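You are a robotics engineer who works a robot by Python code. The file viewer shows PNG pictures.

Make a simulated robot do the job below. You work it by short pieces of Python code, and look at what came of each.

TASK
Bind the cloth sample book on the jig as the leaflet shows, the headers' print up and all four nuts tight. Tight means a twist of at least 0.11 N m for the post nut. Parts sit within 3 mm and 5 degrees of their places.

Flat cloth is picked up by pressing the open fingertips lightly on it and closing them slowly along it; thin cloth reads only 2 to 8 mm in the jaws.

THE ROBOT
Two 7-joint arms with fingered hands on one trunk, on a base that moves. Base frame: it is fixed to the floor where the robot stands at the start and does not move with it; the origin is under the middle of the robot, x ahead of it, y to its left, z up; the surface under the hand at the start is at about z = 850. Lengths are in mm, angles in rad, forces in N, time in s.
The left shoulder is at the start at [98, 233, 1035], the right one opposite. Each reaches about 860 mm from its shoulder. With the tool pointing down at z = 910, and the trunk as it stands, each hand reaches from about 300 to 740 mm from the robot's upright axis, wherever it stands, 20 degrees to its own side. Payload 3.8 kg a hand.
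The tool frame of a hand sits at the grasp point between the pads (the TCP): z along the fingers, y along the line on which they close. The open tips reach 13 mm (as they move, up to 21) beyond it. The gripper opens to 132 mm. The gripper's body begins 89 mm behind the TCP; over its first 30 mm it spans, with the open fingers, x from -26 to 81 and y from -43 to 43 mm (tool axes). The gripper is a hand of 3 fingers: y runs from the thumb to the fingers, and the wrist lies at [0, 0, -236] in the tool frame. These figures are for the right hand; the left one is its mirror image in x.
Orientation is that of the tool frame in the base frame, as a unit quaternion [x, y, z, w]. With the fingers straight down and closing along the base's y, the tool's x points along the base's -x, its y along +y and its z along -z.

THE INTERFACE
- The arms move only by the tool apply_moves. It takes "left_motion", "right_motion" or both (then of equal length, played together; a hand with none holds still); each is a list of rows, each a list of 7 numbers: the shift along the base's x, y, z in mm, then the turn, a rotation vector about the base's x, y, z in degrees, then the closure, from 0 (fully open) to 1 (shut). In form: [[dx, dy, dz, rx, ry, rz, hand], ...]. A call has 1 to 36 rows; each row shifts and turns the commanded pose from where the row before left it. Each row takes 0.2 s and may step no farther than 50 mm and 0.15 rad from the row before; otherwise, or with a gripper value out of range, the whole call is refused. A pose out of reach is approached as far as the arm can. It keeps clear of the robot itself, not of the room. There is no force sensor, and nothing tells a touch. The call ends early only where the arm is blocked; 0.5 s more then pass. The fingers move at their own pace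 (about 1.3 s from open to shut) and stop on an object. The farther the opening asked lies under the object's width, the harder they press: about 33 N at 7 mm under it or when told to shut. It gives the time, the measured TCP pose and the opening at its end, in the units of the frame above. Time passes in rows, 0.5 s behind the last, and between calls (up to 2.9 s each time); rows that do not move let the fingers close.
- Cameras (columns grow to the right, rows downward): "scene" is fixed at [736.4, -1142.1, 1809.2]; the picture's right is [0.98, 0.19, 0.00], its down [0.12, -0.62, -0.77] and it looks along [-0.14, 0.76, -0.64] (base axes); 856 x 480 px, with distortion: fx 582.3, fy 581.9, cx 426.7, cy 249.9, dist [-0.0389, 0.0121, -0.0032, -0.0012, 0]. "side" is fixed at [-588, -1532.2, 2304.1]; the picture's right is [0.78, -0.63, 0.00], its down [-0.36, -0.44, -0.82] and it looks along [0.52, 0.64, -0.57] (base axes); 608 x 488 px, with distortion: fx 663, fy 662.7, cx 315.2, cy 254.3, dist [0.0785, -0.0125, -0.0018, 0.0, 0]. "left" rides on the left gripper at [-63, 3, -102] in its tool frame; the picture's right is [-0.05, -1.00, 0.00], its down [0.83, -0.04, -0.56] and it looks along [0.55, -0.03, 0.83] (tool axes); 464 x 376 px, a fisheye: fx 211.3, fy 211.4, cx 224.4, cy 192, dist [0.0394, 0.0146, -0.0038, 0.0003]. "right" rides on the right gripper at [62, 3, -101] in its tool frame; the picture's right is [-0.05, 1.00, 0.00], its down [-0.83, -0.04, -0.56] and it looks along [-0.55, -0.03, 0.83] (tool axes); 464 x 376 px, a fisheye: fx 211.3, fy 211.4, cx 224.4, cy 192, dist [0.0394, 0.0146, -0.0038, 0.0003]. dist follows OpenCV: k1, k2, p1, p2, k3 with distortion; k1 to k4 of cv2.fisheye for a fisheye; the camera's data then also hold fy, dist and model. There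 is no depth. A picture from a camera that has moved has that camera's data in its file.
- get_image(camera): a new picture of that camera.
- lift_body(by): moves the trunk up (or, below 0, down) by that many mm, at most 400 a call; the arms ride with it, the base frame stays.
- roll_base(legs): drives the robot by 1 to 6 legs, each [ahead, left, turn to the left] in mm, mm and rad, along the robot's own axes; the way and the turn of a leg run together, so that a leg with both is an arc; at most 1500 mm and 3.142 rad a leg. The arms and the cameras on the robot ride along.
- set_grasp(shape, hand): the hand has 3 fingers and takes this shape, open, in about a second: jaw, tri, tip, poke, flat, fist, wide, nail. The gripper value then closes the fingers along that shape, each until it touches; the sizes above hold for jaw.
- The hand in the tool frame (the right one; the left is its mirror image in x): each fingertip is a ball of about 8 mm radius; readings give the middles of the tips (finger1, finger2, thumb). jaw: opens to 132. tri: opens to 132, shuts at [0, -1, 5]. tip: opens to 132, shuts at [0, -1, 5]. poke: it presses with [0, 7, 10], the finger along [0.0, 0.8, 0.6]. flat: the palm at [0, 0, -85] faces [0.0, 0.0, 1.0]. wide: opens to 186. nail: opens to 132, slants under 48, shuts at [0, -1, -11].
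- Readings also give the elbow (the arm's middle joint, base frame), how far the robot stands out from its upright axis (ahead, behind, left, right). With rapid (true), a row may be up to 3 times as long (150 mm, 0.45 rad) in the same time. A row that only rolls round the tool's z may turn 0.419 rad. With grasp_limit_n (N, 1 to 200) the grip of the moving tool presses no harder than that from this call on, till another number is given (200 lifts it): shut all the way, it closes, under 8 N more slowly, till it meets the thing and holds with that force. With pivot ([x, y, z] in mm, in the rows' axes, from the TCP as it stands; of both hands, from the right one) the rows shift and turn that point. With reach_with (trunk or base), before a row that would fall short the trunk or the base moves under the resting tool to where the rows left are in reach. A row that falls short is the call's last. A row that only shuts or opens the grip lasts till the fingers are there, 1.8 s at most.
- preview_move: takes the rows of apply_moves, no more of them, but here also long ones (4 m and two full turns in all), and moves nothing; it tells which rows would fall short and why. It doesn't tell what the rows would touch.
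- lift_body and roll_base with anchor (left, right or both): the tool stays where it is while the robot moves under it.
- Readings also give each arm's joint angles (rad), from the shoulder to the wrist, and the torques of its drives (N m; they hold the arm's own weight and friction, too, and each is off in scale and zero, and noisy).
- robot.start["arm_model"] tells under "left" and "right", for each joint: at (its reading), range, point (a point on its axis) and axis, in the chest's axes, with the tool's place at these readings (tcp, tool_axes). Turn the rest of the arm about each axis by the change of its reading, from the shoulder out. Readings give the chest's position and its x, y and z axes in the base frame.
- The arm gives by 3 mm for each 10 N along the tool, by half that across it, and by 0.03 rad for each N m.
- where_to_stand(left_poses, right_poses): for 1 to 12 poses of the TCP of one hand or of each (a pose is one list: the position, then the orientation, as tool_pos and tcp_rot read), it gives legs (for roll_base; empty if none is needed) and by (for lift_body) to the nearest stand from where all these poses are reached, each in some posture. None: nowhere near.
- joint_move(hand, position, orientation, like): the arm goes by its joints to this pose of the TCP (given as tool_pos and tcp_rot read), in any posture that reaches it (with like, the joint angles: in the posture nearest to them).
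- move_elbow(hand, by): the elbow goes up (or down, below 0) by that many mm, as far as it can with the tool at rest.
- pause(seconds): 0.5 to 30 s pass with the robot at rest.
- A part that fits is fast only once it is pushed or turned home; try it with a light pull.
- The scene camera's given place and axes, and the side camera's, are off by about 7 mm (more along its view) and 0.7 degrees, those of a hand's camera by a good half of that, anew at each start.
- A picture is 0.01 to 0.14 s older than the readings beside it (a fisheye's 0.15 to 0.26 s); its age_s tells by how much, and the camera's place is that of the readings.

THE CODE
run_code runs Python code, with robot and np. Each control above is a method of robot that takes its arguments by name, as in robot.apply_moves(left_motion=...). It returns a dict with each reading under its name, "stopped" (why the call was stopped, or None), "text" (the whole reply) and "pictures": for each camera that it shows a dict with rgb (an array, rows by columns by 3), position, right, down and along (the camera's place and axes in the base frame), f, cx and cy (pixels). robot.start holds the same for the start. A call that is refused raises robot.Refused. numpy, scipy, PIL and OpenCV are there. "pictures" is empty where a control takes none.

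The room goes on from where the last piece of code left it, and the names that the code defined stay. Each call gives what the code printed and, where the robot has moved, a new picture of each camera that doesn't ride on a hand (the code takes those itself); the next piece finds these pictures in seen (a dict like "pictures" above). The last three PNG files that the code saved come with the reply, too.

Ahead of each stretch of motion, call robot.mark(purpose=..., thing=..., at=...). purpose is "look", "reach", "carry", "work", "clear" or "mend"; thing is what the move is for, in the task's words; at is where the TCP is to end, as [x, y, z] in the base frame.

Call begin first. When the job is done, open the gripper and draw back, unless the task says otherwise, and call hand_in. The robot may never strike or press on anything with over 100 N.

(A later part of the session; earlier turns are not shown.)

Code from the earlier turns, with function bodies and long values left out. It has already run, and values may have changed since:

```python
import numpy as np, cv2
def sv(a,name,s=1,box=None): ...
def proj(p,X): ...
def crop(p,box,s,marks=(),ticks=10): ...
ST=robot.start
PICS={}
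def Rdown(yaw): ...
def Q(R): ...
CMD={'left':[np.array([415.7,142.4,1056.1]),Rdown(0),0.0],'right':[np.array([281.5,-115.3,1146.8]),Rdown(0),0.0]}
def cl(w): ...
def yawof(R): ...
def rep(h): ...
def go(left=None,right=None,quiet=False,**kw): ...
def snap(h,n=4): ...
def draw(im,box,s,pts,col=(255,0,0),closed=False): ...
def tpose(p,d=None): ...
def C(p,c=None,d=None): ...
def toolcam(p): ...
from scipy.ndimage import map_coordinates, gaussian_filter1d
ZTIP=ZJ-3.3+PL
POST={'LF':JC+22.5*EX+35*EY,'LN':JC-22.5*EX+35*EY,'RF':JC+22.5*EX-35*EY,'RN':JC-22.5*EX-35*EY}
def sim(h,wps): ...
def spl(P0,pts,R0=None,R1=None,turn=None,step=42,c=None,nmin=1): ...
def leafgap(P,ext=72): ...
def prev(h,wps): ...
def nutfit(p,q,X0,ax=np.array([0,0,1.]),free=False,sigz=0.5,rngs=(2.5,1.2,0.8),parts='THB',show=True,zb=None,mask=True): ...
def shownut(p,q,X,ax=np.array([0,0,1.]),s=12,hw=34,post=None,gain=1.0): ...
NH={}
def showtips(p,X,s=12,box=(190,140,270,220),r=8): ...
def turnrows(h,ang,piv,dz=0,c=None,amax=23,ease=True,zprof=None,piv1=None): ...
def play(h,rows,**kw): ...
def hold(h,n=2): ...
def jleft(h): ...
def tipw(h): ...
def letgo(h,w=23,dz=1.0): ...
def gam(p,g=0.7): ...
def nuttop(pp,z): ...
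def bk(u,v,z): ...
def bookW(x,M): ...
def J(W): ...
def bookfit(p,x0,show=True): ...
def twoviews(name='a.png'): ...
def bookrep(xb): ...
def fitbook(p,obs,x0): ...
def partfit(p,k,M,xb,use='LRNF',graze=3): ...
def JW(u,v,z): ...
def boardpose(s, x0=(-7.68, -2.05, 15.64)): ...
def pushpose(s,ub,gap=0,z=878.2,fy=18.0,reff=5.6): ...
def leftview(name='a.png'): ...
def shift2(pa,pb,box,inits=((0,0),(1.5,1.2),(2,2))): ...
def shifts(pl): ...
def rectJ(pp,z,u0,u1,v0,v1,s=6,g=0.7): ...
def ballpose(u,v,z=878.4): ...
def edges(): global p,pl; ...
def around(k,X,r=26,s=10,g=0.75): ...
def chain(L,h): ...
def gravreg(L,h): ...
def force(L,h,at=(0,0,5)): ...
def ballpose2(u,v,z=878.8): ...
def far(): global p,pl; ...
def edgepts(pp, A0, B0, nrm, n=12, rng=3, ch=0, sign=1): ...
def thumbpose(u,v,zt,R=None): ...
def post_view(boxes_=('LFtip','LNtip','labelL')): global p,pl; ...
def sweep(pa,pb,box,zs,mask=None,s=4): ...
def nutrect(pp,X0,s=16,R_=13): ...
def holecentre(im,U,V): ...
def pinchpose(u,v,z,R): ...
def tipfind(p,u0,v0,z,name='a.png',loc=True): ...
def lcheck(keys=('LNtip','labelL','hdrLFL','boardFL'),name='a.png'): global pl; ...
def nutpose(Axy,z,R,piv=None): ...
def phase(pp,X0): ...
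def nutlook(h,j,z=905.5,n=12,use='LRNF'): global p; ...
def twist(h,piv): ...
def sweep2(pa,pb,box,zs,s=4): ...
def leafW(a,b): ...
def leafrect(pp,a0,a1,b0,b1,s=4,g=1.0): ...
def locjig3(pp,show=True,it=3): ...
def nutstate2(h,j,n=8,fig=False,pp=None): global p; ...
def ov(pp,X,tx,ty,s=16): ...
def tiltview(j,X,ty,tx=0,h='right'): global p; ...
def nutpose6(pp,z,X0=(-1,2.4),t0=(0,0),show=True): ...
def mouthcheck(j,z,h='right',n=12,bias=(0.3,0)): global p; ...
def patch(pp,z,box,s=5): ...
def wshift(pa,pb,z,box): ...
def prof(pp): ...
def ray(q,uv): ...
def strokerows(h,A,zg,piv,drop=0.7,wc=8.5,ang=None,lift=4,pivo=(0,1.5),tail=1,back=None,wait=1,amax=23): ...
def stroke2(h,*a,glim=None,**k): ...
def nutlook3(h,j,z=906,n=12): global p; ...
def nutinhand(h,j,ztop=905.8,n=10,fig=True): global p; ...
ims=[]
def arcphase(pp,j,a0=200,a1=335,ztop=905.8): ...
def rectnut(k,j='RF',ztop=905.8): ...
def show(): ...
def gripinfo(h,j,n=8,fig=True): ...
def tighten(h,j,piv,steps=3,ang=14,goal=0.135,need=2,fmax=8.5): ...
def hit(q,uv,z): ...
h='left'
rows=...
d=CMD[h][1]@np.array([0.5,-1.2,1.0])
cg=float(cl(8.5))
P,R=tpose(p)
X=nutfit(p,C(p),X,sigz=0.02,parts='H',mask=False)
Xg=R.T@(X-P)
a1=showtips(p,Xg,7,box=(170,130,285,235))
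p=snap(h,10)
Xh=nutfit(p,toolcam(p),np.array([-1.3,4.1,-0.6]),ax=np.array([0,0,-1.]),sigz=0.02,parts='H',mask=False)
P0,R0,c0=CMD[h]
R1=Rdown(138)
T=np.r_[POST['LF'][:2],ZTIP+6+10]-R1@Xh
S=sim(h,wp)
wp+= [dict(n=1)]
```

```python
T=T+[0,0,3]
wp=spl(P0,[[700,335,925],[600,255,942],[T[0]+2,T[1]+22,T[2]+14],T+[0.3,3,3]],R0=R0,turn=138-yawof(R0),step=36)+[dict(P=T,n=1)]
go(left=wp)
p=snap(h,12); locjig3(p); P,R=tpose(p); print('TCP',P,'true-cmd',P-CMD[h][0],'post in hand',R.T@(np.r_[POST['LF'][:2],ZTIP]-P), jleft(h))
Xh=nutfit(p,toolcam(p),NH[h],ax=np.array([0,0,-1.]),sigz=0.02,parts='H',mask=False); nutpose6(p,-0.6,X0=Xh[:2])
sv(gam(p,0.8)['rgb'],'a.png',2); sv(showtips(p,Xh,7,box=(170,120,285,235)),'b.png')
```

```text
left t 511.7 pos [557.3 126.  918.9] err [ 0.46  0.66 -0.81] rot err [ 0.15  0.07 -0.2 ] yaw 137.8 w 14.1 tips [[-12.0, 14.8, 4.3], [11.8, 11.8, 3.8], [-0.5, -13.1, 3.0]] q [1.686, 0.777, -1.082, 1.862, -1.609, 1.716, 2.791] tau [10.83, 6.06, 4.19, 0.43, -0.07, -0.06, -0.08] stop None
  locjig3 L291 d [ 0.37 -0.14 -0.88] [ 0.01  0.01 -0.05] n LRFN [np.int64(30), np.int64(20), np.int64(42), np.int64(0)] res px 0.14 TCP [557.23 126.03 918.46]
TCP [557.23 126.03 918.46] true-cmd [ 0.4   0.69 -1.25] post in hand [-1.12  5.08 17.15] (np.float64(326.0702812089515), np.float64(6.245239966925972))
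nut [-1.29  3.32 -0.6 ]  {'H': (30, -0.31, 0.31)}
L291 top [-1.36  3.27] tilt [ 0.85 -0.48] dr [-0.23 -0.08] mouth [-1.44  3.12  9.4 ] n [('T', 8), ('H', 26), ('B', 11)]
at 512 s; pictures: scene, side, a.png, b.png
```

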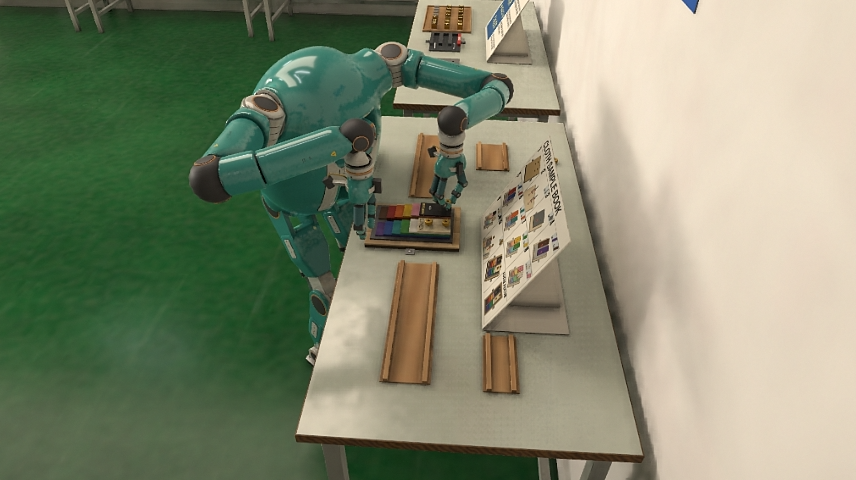

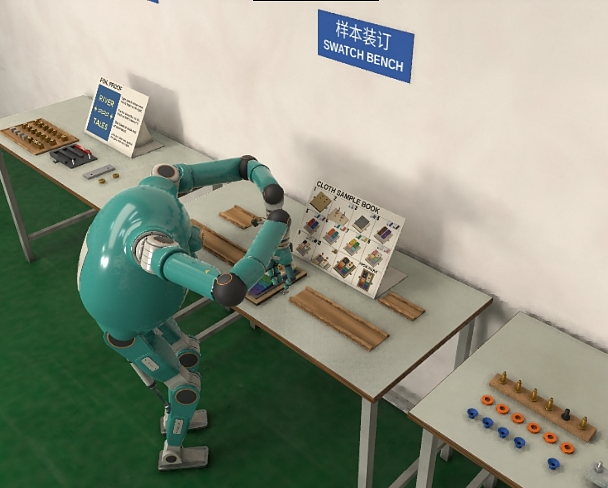

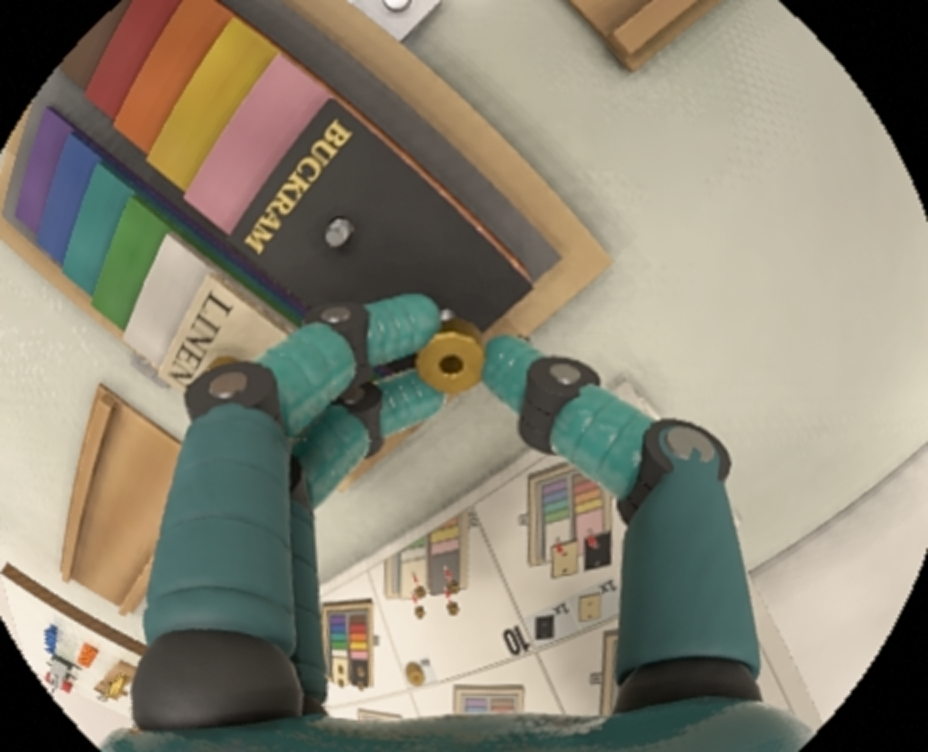

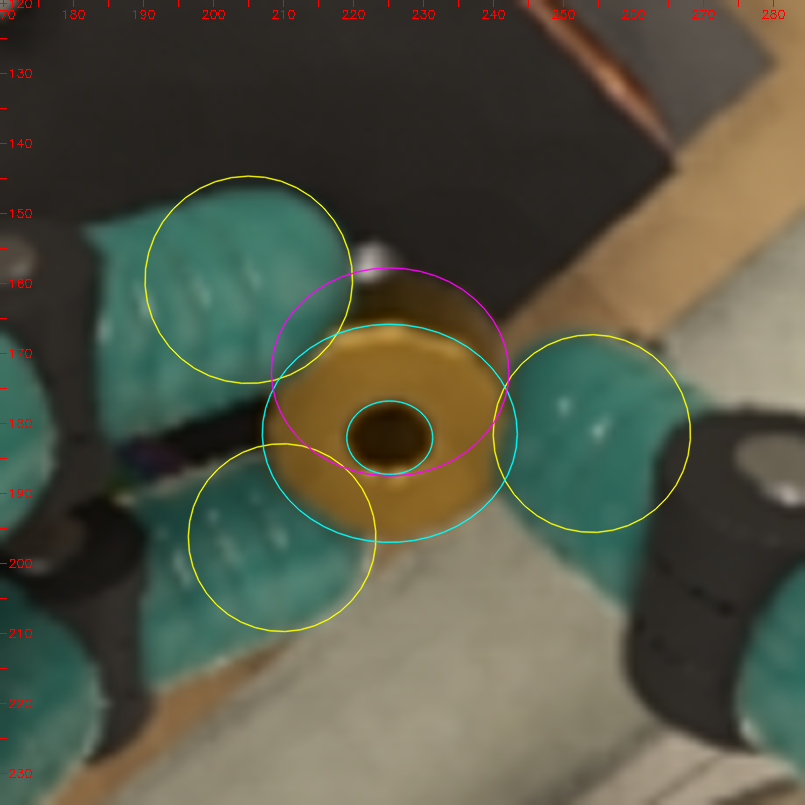

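```python
def postview(pp,j,s=14,hw=16,gain=1.3):
    q=C(pp); X=np.r_[POST[j][:2],ZTIP-3]; c=proj(q,X)[0].round().astype(int); box=(c[0]-hw,c[1]-hw,c[0]+hw,c[1]+hw)
    p2=dict(pp); p2['rgb']=np.clip(pp['rgb']*gain,0,255).astype(np.uint8); im=crop(p2,box,s,ticks=5); a=np.linspace(0,2*np.pi,40)
    for r_,z,col in((2.5,ZTIP,(255,0,0)),(3.0,892,(0,255,0))): draw(im,box,s,proj(q,np.c_[POST[j][0]+r_*np.cos(a),POST[j][1]+r_*np.sin(a),0*a+z]),col)
    cv2.putText(im,pp['name']+' '+j,(40,40),0,0.6,(255,255,0),2); return im
ims=[postview(PICS[k],j) for k,j in(('L291','LF'),('L291','LN'),('R284','LN'),('R254','LF'),('R254','LN'),('R257','LF'),('R257','LN'),('R275','LF'))]
sv(np.vstack([np.hstack(ims[:4]),np.hstack(ims[4:])]),'a.png')
```

```text
Traceback (most recent call last):
  File "code288", line 6, in <module>
    ims=[postview(PICS[k],j) for k,j in(('L291','LF'),('L291','LN'),('R284','LN'),('R254','LF'),('R254','LN'),('R257','LF'),('R257','LN'),('R275','LF'))]
                  ~~~~^^^
KeyError: 'R257'
at 512 s; pictures: none, as the robot has not moved
```

```python
print(list(PICS)[-40:])
ims=[postview(PICS[k],j) for k,j in(('L291','LF'),('L291','LN'),('R284','LN'),('R254','LF'),('R254','LN'),('R258','LF'),('R258','LN'),('R275','LF'))]
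sv(np.vstack([np.hstack(ims[:4]),np.hstack(ims[4:])]),'a.png')
```

```text
['R252', 'R253', 'R254', 'L255', 'R256', 'L257', 'R258', 'L259', 'R260', 'R261', 'R262', 'R263', 'R264', 'R265', 'R266', 'R267', 'R268', 'R269', 'R270', 'R271', 'R272', 'R273', 'R274', 'R275', 'R276', 'R277', 'R278', 'R279', 'R280', 'R281', 'R282', 'R283', 'R284', 'L285', 'L286', 'L287', 'L288', 'L289', 'L290', 'L291']
Traceback (most recent call last):
  File "code289", line 2, in <module>
    ims=[postview(PICS[k],j) for k,j in(('L291','LF'),('L291','LN'),('R284','LN'),('R254','LF'),('R254','LN'),('R258','LF'),('R258','LN'),('R275','LF'))]
         ~~~~~~~~^^^^^^^^^^^
  File "code288", line 3, in postview
    p2=dict(pp); p2['rgb']=np.clip(pp['rgb']*gain,0,255).astype(np.uint8); im=crop(p2,box,s,ticks=5); a=np.linspace(0,2*np.pi,40)
                                                                              ~~~~^^^^^^^^^^^^^^^^^^
  File "code4", line 19, in crop
    a=cv2.resize(a,None,fx=s,fy=s,interpolation=cv2.INTER_CUBIC).copy()
      ~~~~~~~~~~^^^^^^^^^^^^^^^^^^^^^^^^^^^^^^^^^^^^^^^^^^^^^^^^
cv2.error: OpenCV(4.12.0) /io/opencv/modules/imgproc/src/resize.cpp:4208: error: (-215:Assertion failed) !ssize.empty() in function 'resize'
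at 512 s; pictures: none, as the robot has not moved
```

```python
ims=[]
for k,j in(('L291','LF'),('L291','LN'),('R284','LN'),('R254','LF'),('R254','LN'),('R258','LF'),('R258','LN'),('R275','LF'),('R275','LN'),('R266','LN')):
    try:
        im=postview(PICS[k],j)
        if im.shape[:2]==(448,448): ims.append(im)
    except Exception as e: print(k,j,'no')
ims=(ims+[ims[0]*0]*8)[:8]
sv(np.vstack([np.hstack(ims[:4]),np.hstack(ims[4:])]),'a.png')
```

```text
R258 LN no
at 512 s; pictures: a.png
```

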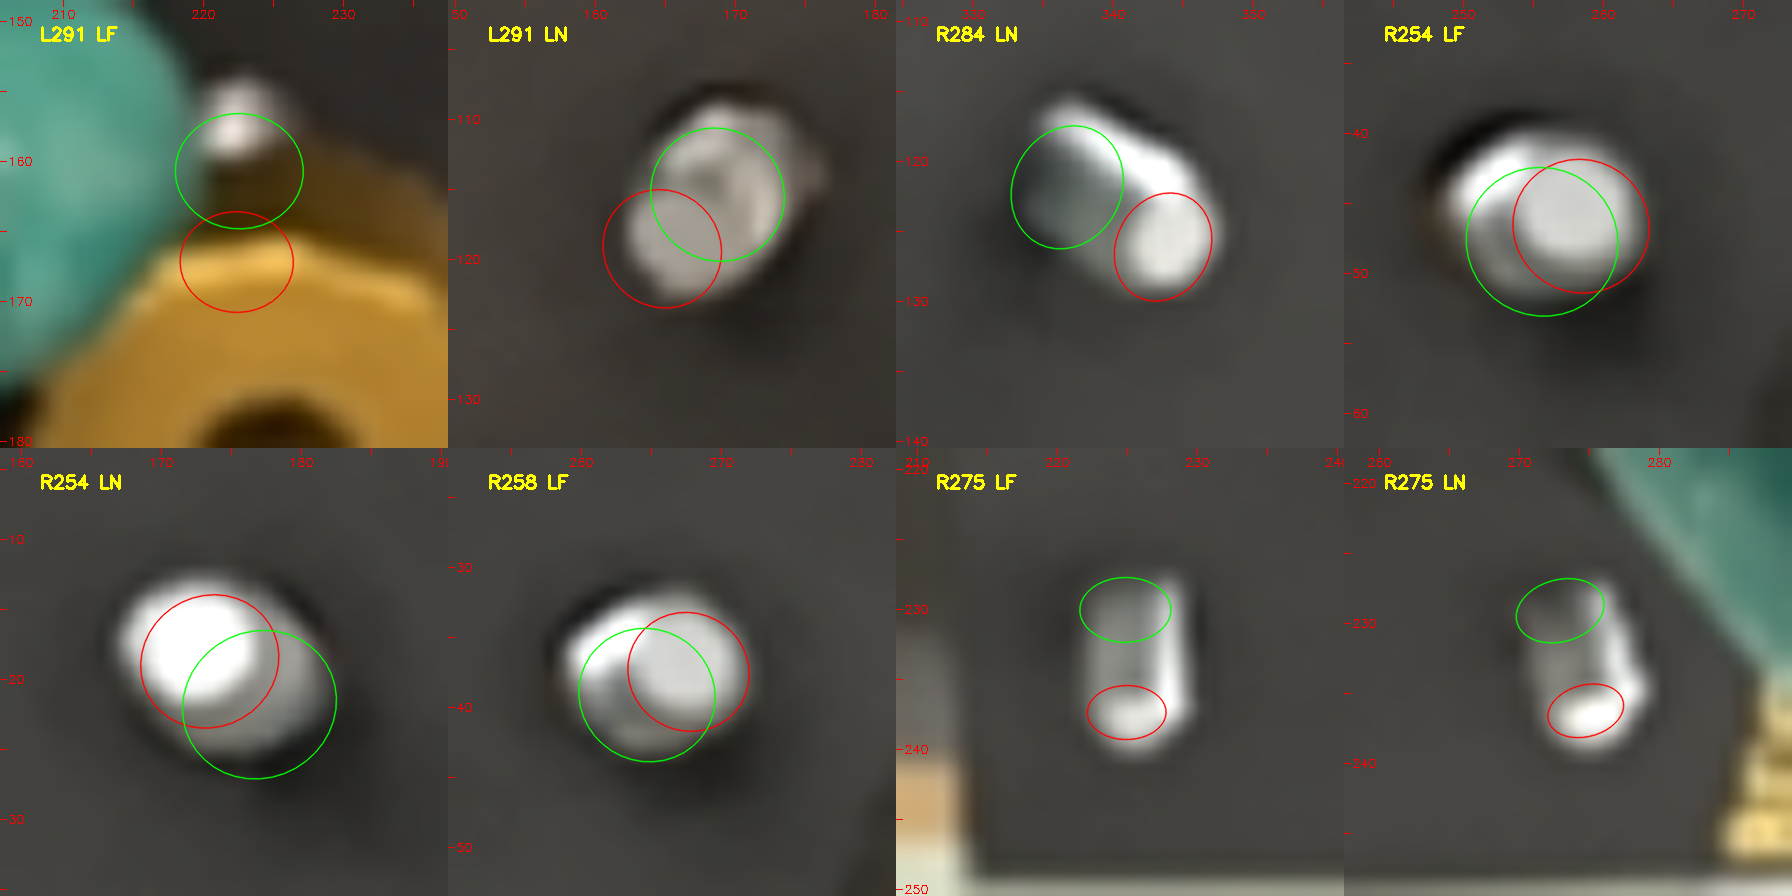

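```python
POST0={k:np.array(v,float).copy() for k,v in POST.items()}
POST['LF']=POST0['LF']+np.array([-0.3,0.45,0]); POST['LN']=POST0['LN']+np.array([-0.1,0.5,0])
c=float(CMD[h][2]); d=CMD[h][1]@np.array([-0.2,1.6,6.3])
r=play(h,[[float(x) for x in np.r_[d*f,0,0,0,c]] for f in(0.6,0.4)]+hold(h,1))
def mouth2(h,j,z,n=12):
    global p
    p=snap(h,n); locjig3(p,show=False); P,R=tpose(p)
    Xh=nutfit(p,toolcam(p),np.r_[NH[h][:2],z],ax=np.array([0,0,-1.]),sigz=0.02,parts='H',mask=False,show=False); x,B=nutpose6(p,z,X0=Xh[:2]); T=R.T@(np.r_[POST[j][:2],ZTIP]-P)
    t=np.array(ST[h+'_fingertips']); a,b=t[0],t[1]; xe=((b[0]**2+(b[1]-Xh[1])**2)-(a[0]**2+(a[1]-Xh[1])**2))/(2*(b[0]-a[0]))
    print('TCP',P,'true-cmd',P-CMD[h][0],'post in hand',T,'nut top',Xh,'x by fingers %.2f'%xe,'gap %.2f'%(T[2]-z-10),'F',force(ST,h)[0],'tips',t.tolist())
    sv(np.hstack([showtips(p,Xh,7,box=(170,120,285,235)),cv2.resize(p['rgb'],(993,805),interpolation=cv2.INTER_CUBIC)]),'a.png'); return T,Xh,B
T,Xh,B=mouth2(h,'LF',-0.6)
```

```text
L292 top [-1.26  3.67] tilt [2.76 1.48] dr [ 0.06 -0.19] mouth [-1.    3.19  9.39] n [('T', 6), ('H', 25), ('B', 12)]
TCP [556.07 125.02 914.09] true-cmd [0.46 0.73 0.67] post in hand [-1.49  3.41 12.77] nut top [-1.04  3.67 -0.6 ] x by fingers -1.31 gap 3.37 F [-0.3 -0.  -3.5] tips [[-12.0, 14.8, 4.3], [11.8, 11.8, 3.8], [-0.3, -12.4, 3.0]]
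at 512 s; pictures: scene, side, a.png
```

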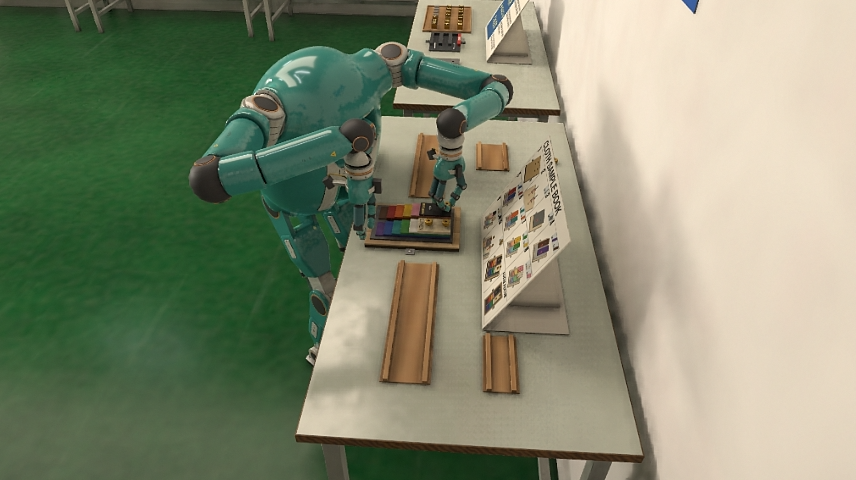

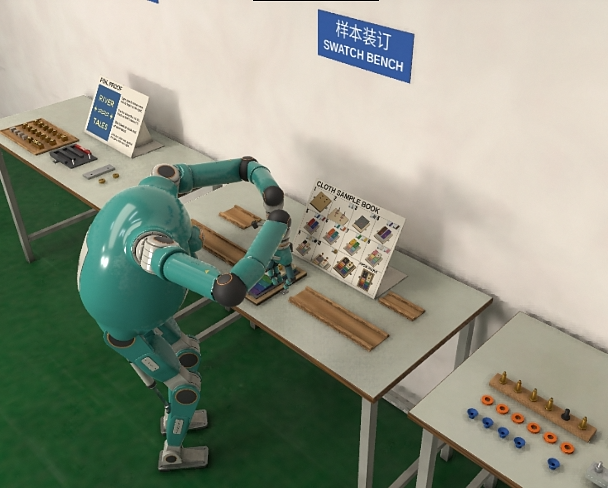

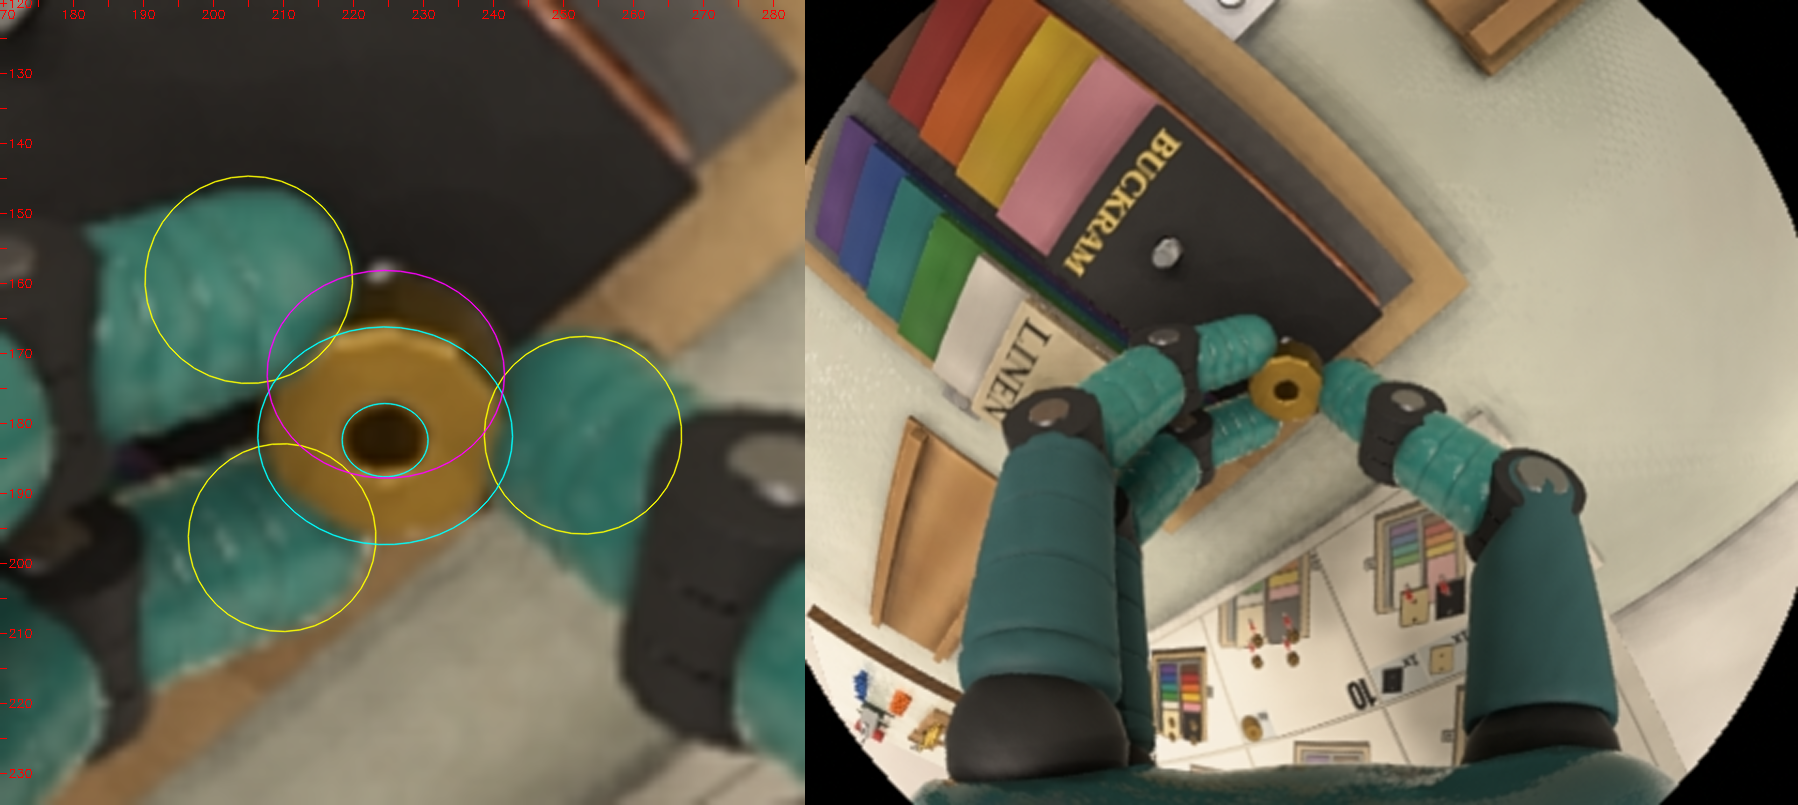

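```python
d=CMD[h][1]@np.array([-0.2,0.0,5.5])
r=play(h,[[float(x) for x in np.r_[d*f,0,0,0,c]] for f in(0.35,0.35,0.3)]+hold(h,1))
T,Xh,B=mouth2(h,'LF',-0.6)
```

```text
L293 top [-1.22  3.47] tilt [ 0.88 -2.  ] dr [-0.2  -0.11] mouth [-1.57  3.32  9.39] n [('T', 7), ('H', 25), ('B', 12)]
TCP [555.81 124.44 908.84] true-cmd [0.34 0.02 0.93] post in hand [-1.7   2.79  7.53] nut top [-0.97  3.45 -0.6 ] x by fingers -1.34 gap -1.87 F [-0.5 -0.  -3.6] tips [[-12.0, 14.8, 4.3], [11.8, 11.8, 3.8], [-0.3, -12.4, 3.0]]
at 513 s; pictures: scene, side, a.png
```

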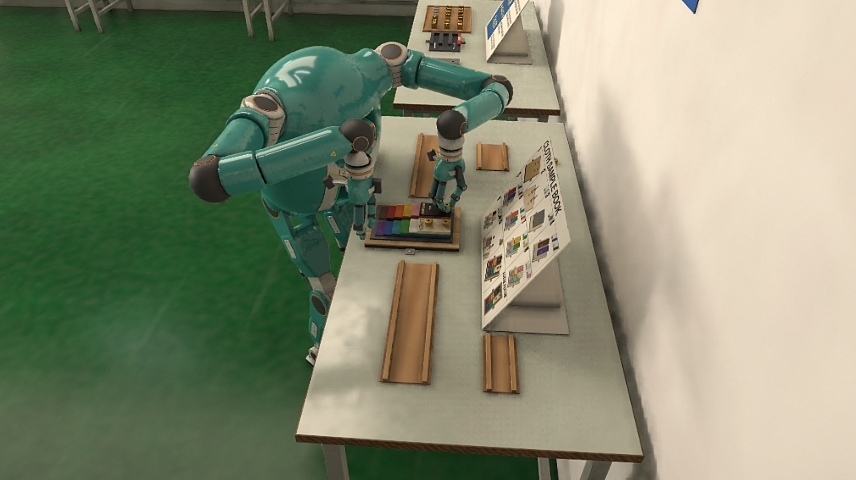

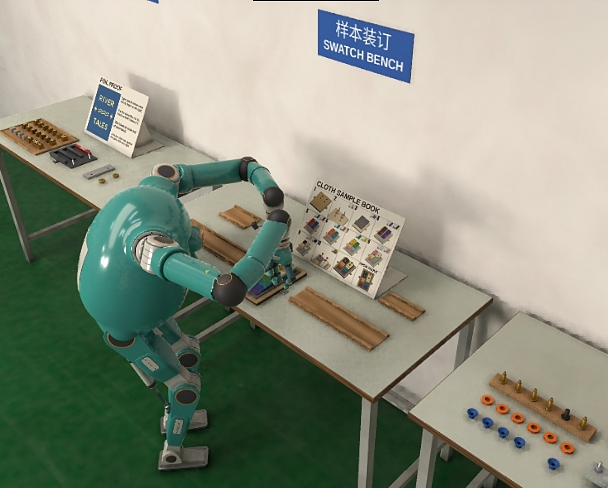

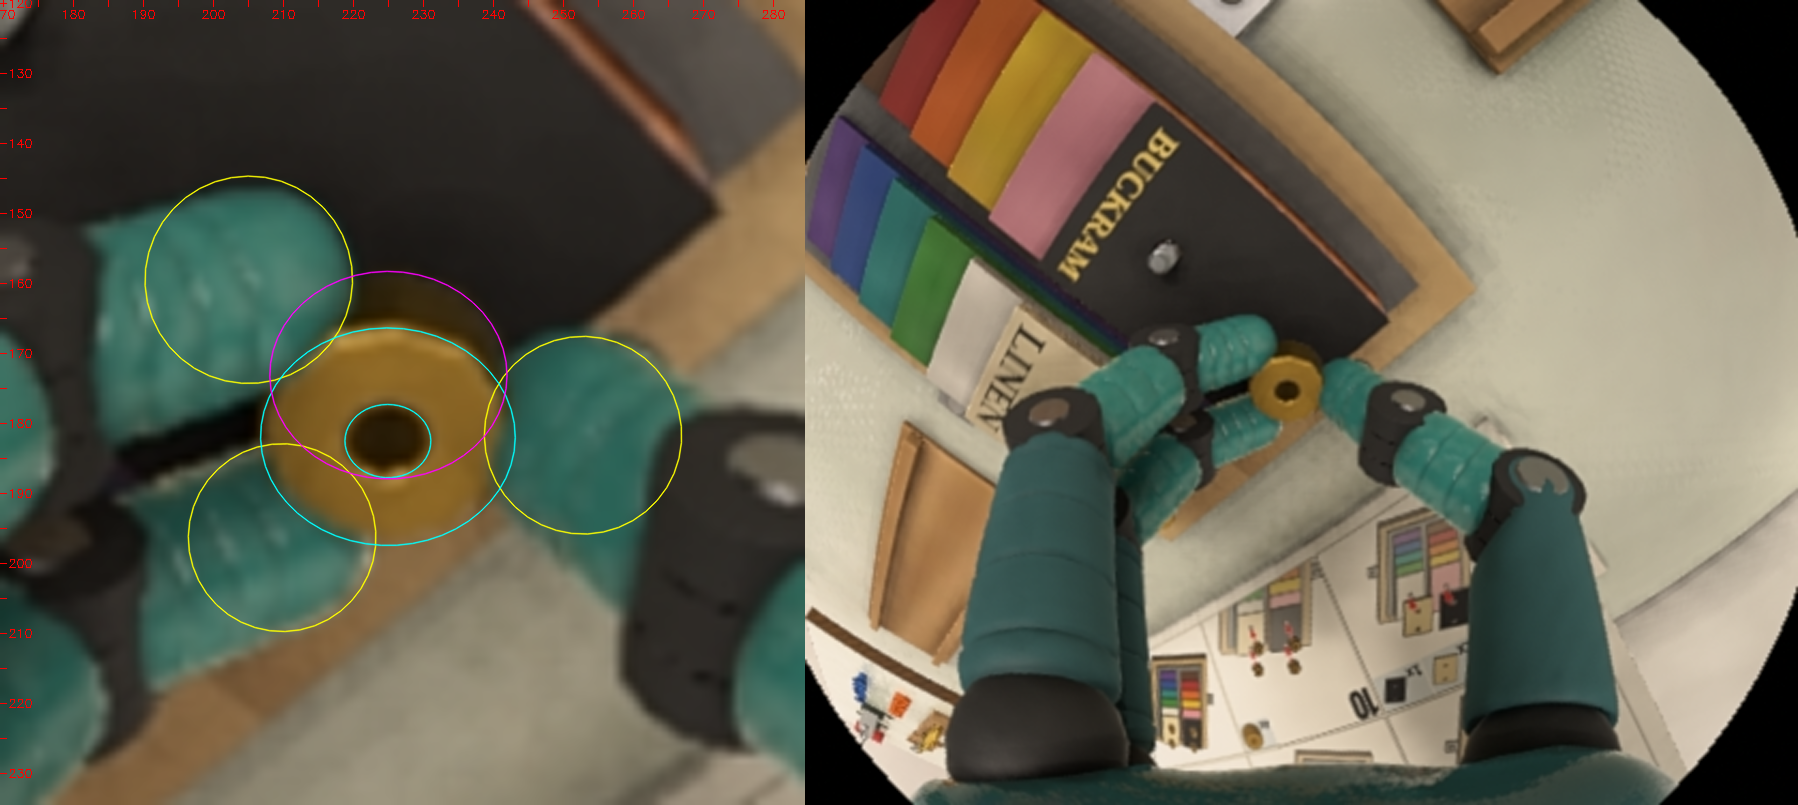

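```python
robot.mark(purpose='work',thing='nut 4: screw it down the far left post',at=[553,123,907])
pv=np.array([-1.5,3.0]); ang=jleft(h)[0]-1
rows=turnrows(h,-ang,pv,dz=-0.8); rows[0][2]-=0.4; rows[1][2]-=0.4; rows+=hold(h,1)
r=play(h,rows); rep(h); ALF=(CMD[h][0]+CMD[h][1]@np.r_[pv,0])[:2]; print('cmd axis',ALF,POST['LF'])
twist(h,pv); T,Xh,B=mouth2(h,'LF',-0.6); print(jleft(h))
```

```text
left t 517.1 pos [553.2 125.6 907.9] err [-1.   -0.39  1.59] rot err [-0.12 -0.11 -0.27] yaw 172.7 w 13.7 tips [[-12.0, 14.8, 4.3], [11.8, 11.8, 3.8], [-0.3, -12.4, 3.0]] q [1.714, 0.792, -1.159, 1.874, -1.604, 1.646, -2.871] tau [9.46, 4.86, 2.99, 0.47, -0.01, -0.15, 0.0] stop None
cmd axis [552.35 123.19] [552.67 123.52 864.06]
  F tool [-0.5  0.3  6.6] twist(cw+) -0.011
L294 top [-0.52  3.33] tilt [ 1.32 -1.59] dr [-0.11 -0.1 ] mouth [-0.8   3.1   9.39] n [('T', 8), ('H', 24), ('B', 12)]
TCP [553.14 125.9  906.62] true-cmd [-1.07 -0.09  0.31] post in hand [-0.17  2.41  5.31] nut top [-0.28  3.36 -0.6 ] x by fingers -1.35 gap -4.09 F [-0.5 -0.3 -6.6] tips [[-12.0, 14.8, 4.3], [11.8, 11.8, 3.8], [-0.3, -12.4, 3.0]]
(np.float64(1.6615776058793825), np.float64(330.6539435699981))
at 517 s; pictures: scene, side, a.png
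```

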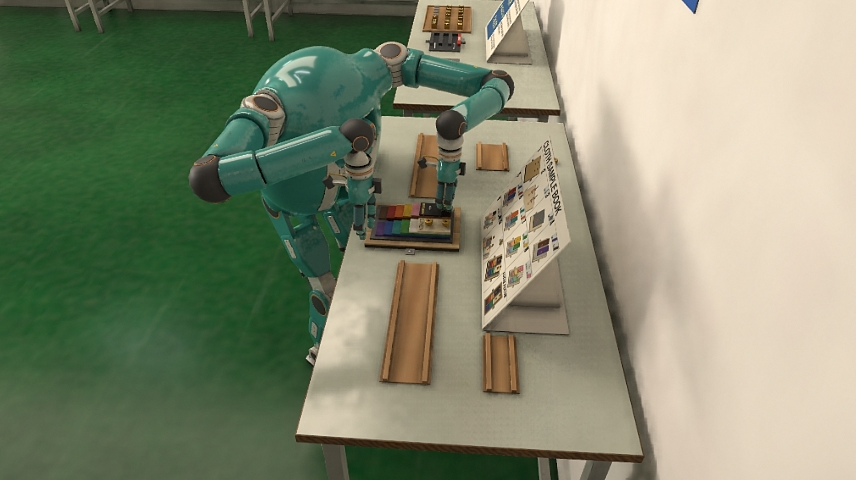

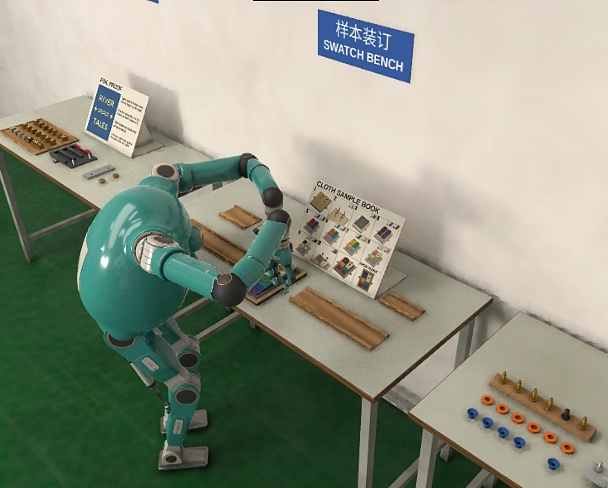

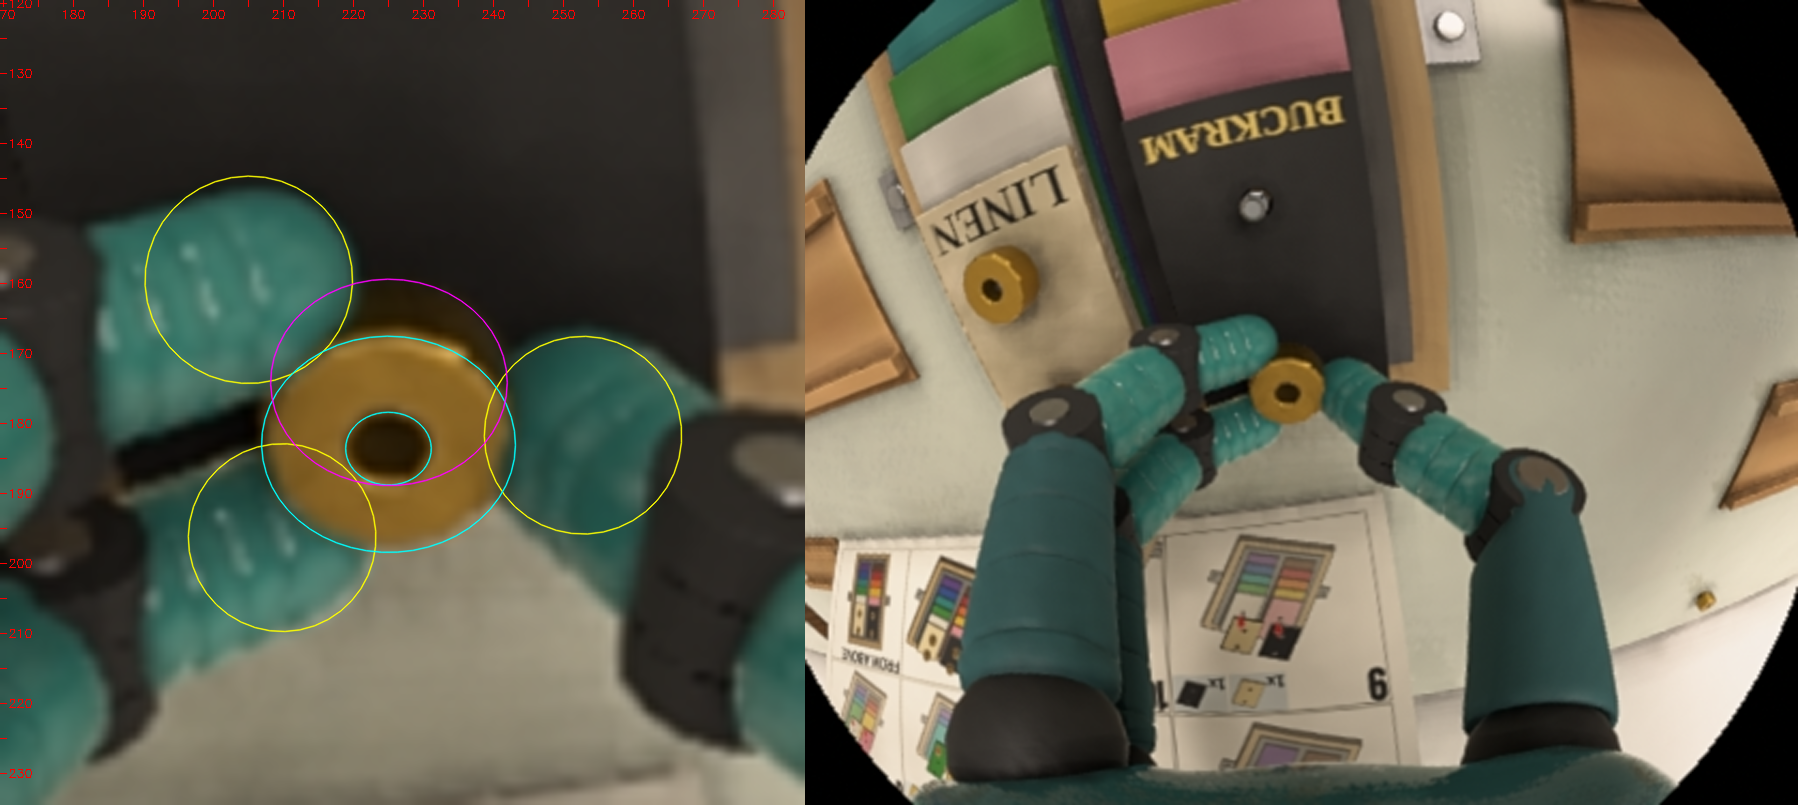

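```python
def nutrect(pp,X0,s=16,R_=13):
    P,R=tpose(pp); U,V=np.meshgrid(np.arange(-R_,R_,1/s),np.arange(R_,-R_,-1/s)); sg=-1 if pp['cam']=='left' else 1
    ex_=sg*R[:,1]*[1,1,0]; ey_=sg*R[:,0]*[1,1,0]; ex_/=np.linalg.norm(ex_); ey_/=np.linalg.norm(ey_)
    Pw=X0+U[...,None]*ex_+V[...,None]*ey_; uv=proj(C(pp),Pw.reshape(-1,3))
    im=np.stack([map_coordinates(pp['rgb'][...,c].astype(float),uv[:,::-1].T,order=3).reshape(U.shape) for c in range(3)],-1)
    return im,U,V
def topz(h,j):
    P,R=tpose(p); X0=R.T@(np.r_[POST[j][:2],907.5]-P)
    Xh=nutfit(p,toolcam(p),X0,ax=np.array([0,0,-1.]),sigz=0.02,mask=False,parts='H',rngs=(2.5,1.5,1.0),show=False)
    W=P+R@Xh; o=np.array(C(p)['position']); d=W-o; t=((POST[j][:2]-o[:2])@d[:2])/(d[:2]@d[:2]); Wp=o+d*t
    print('  if on post: top %.2f side %.2f'%(Wp[2],np.linalg.norm(Wp[:2]-POST[j][:2])),'nut in hand',R.T@(Wp-P)); return Wp[2]
letgo(h,23,0.5); nutlook3(h,'LF',z=908); topz(h,'LF')
```

```text
opened: t 518.6 tips w 20.4 [[-12.4, 20.1, 2.7], [11.9, 16.0, 4.4], [-0.6, -18.3, 3.5]]
true TCP [552.32 125.75 905.24] true-cmd [-1.88 -0.23 -1.57] post in hand [0.62 2.17] F [-0.4  0.5 -2.4] tau7 res 0.04 tipw 20.4
L295 hole [-0.58  1.34] B/R 0.30 tip edge -3.15 depth -1.32 | n 93 phase 27.8 amp 0.16 yaw 173.0 world phase 20.7
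  if on post: top 906.05 side 0.48 nut in hand [ 0.66  2.65 -0.81]
at 519 s; pictures: scene, side, a.png, b.png
```

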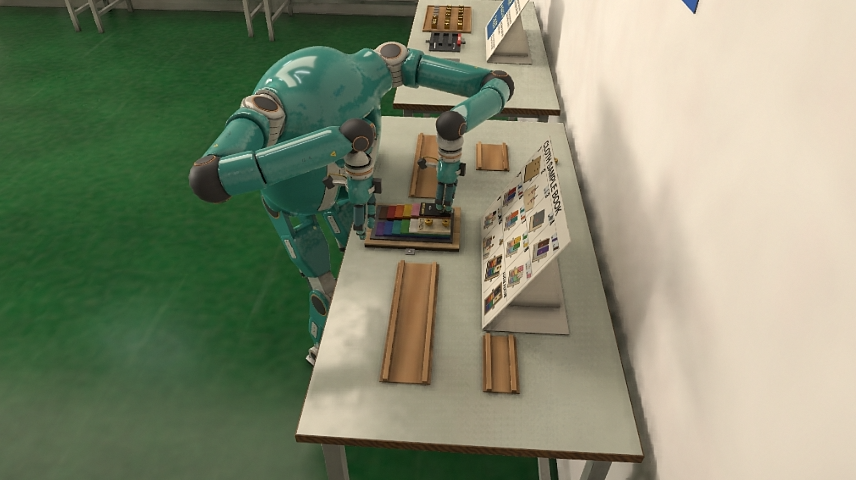

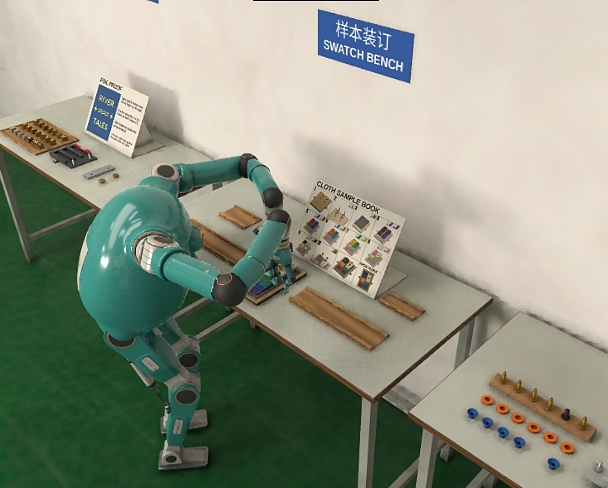

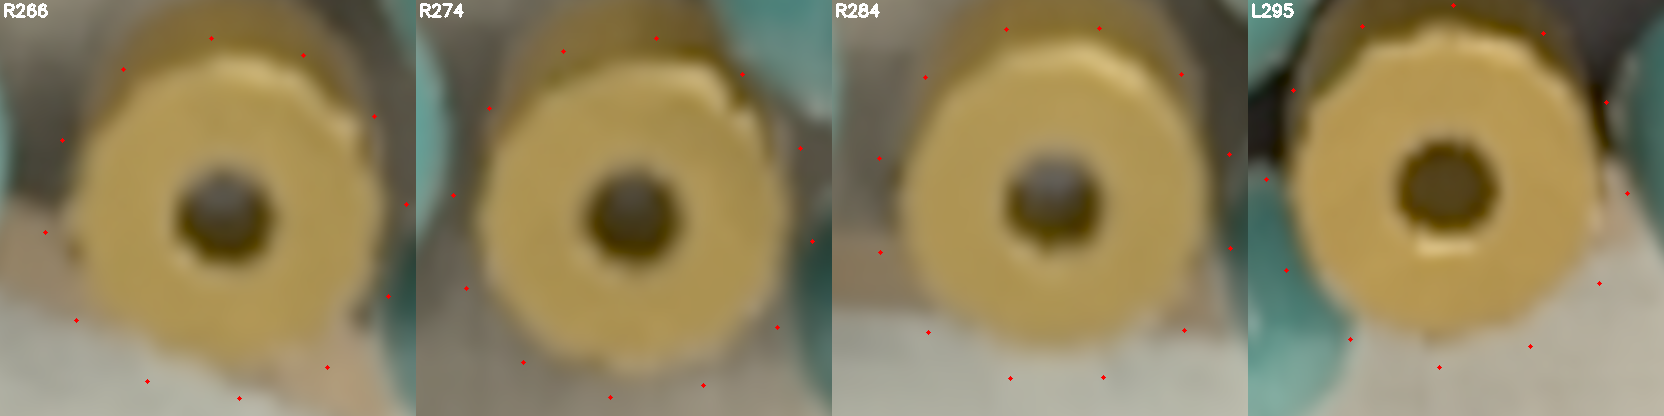

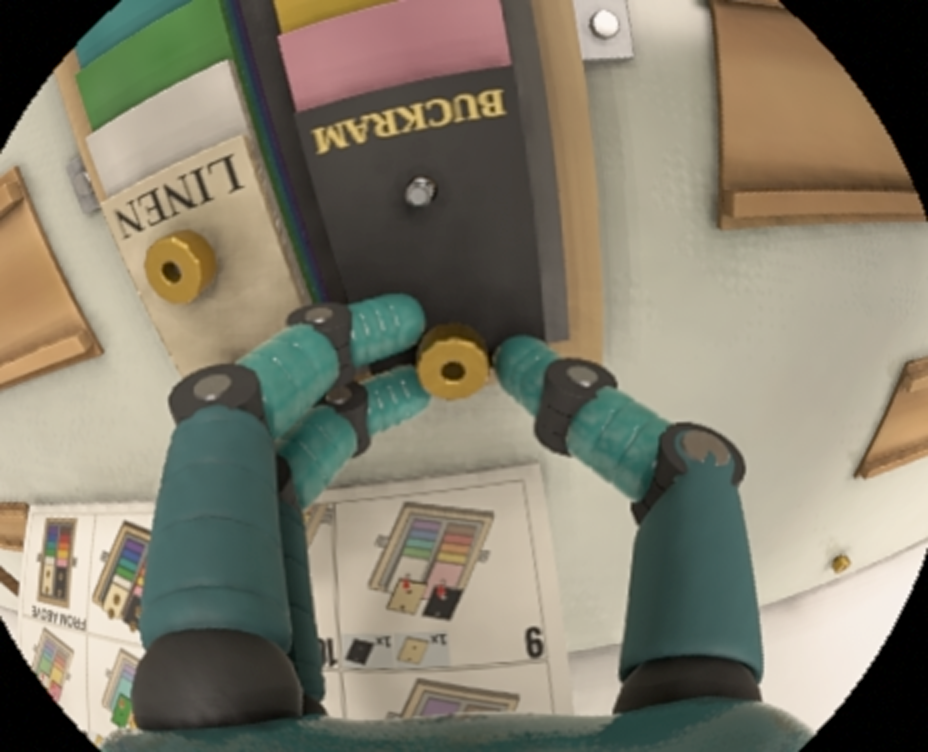

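```python
def stroke3(h,A,zg,piv,pre=0,glim=None,**k):
    save=CMD[h]; rows=[]
    if pre: rows=[[0,0,float(pre),0,0,0,float(save[2])]]; CMD[h]=[save[0]+[0,0,pre],save[1],save[2]]
    rows+=strokerows(h,A,zg,piv,**k); CMD[h]=save
    mx=max(np.linalg.norm(r_[:3]) for r_ in rows[1:]); assert len(rows)<=36,len(rows)
    print('rows',len(rows),'max shift %.2f'%mx)
    return play(h,rows,**({} if glim is None else dict(grasp_limit_n=glim)))
ALF=np.array([553.0,123.3]); PVL=np.array([-0.3,2.5])
r=stroke3(h,ALF,908.2,PVL,pre=2,drop=0.7,lift=2.5,tail=0)
rep(h); Ft,t=twist(h,PVL); print(tipw(h))
if np.linalg.norm(Ft[:2])<4 and tipw(h)>7:
    letgo(h,23,0.5); nutlook3(h,'LF',z=907.5); topz(h,'LF')
```

```text
rows 35 max shift 1.11
left t 527.8 pos [552.5 126.  907.8] err [-1.11  0.26  0.3 ] rot err [ 0.    0.   -0.04] yaw 172.9 w 12.7 tips [[-12.0, 12.3, 4.8], [12.1, 11.7, 4.6], [0.0, -13.6, 2.6]] q [1.731, 0.799, -1.175, 1.88, -1.588, 1.634, -2.862] tau [12.34, 6.54, 4.93, 0.14, 0.17, 0.23, 0.0] stop None
  F tool [-0.6 -1.3 -1.3] twist(cw+) -0.012
9.6
  opened: t 529.9 tips w 22.5 [[-12.2, 18.6, 5.0], [11.9, 18.5, 4.3], [0.0, -19.9, 4.1]]
true TCP [552.46 126.06 908.17] true-cmd [-1.14  0.32  0.17] post in hand [0.52 2.5 ] F [-0.3  0.1 -2.6] tau7 res -0.02 tipw 22.5
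L296 hole [-0.31  0.06] B/R 0.33 tip edge 2.38 depth 7.54 | n 84 phase 2.9 amp 0.13 yaw 172.9 world phase 25.8
  if on post: top 907.09 side 0.27 nut in hand [0.54 2.77 1.08]
at 530 s; pictures: scene, side, a.png, b.png
```

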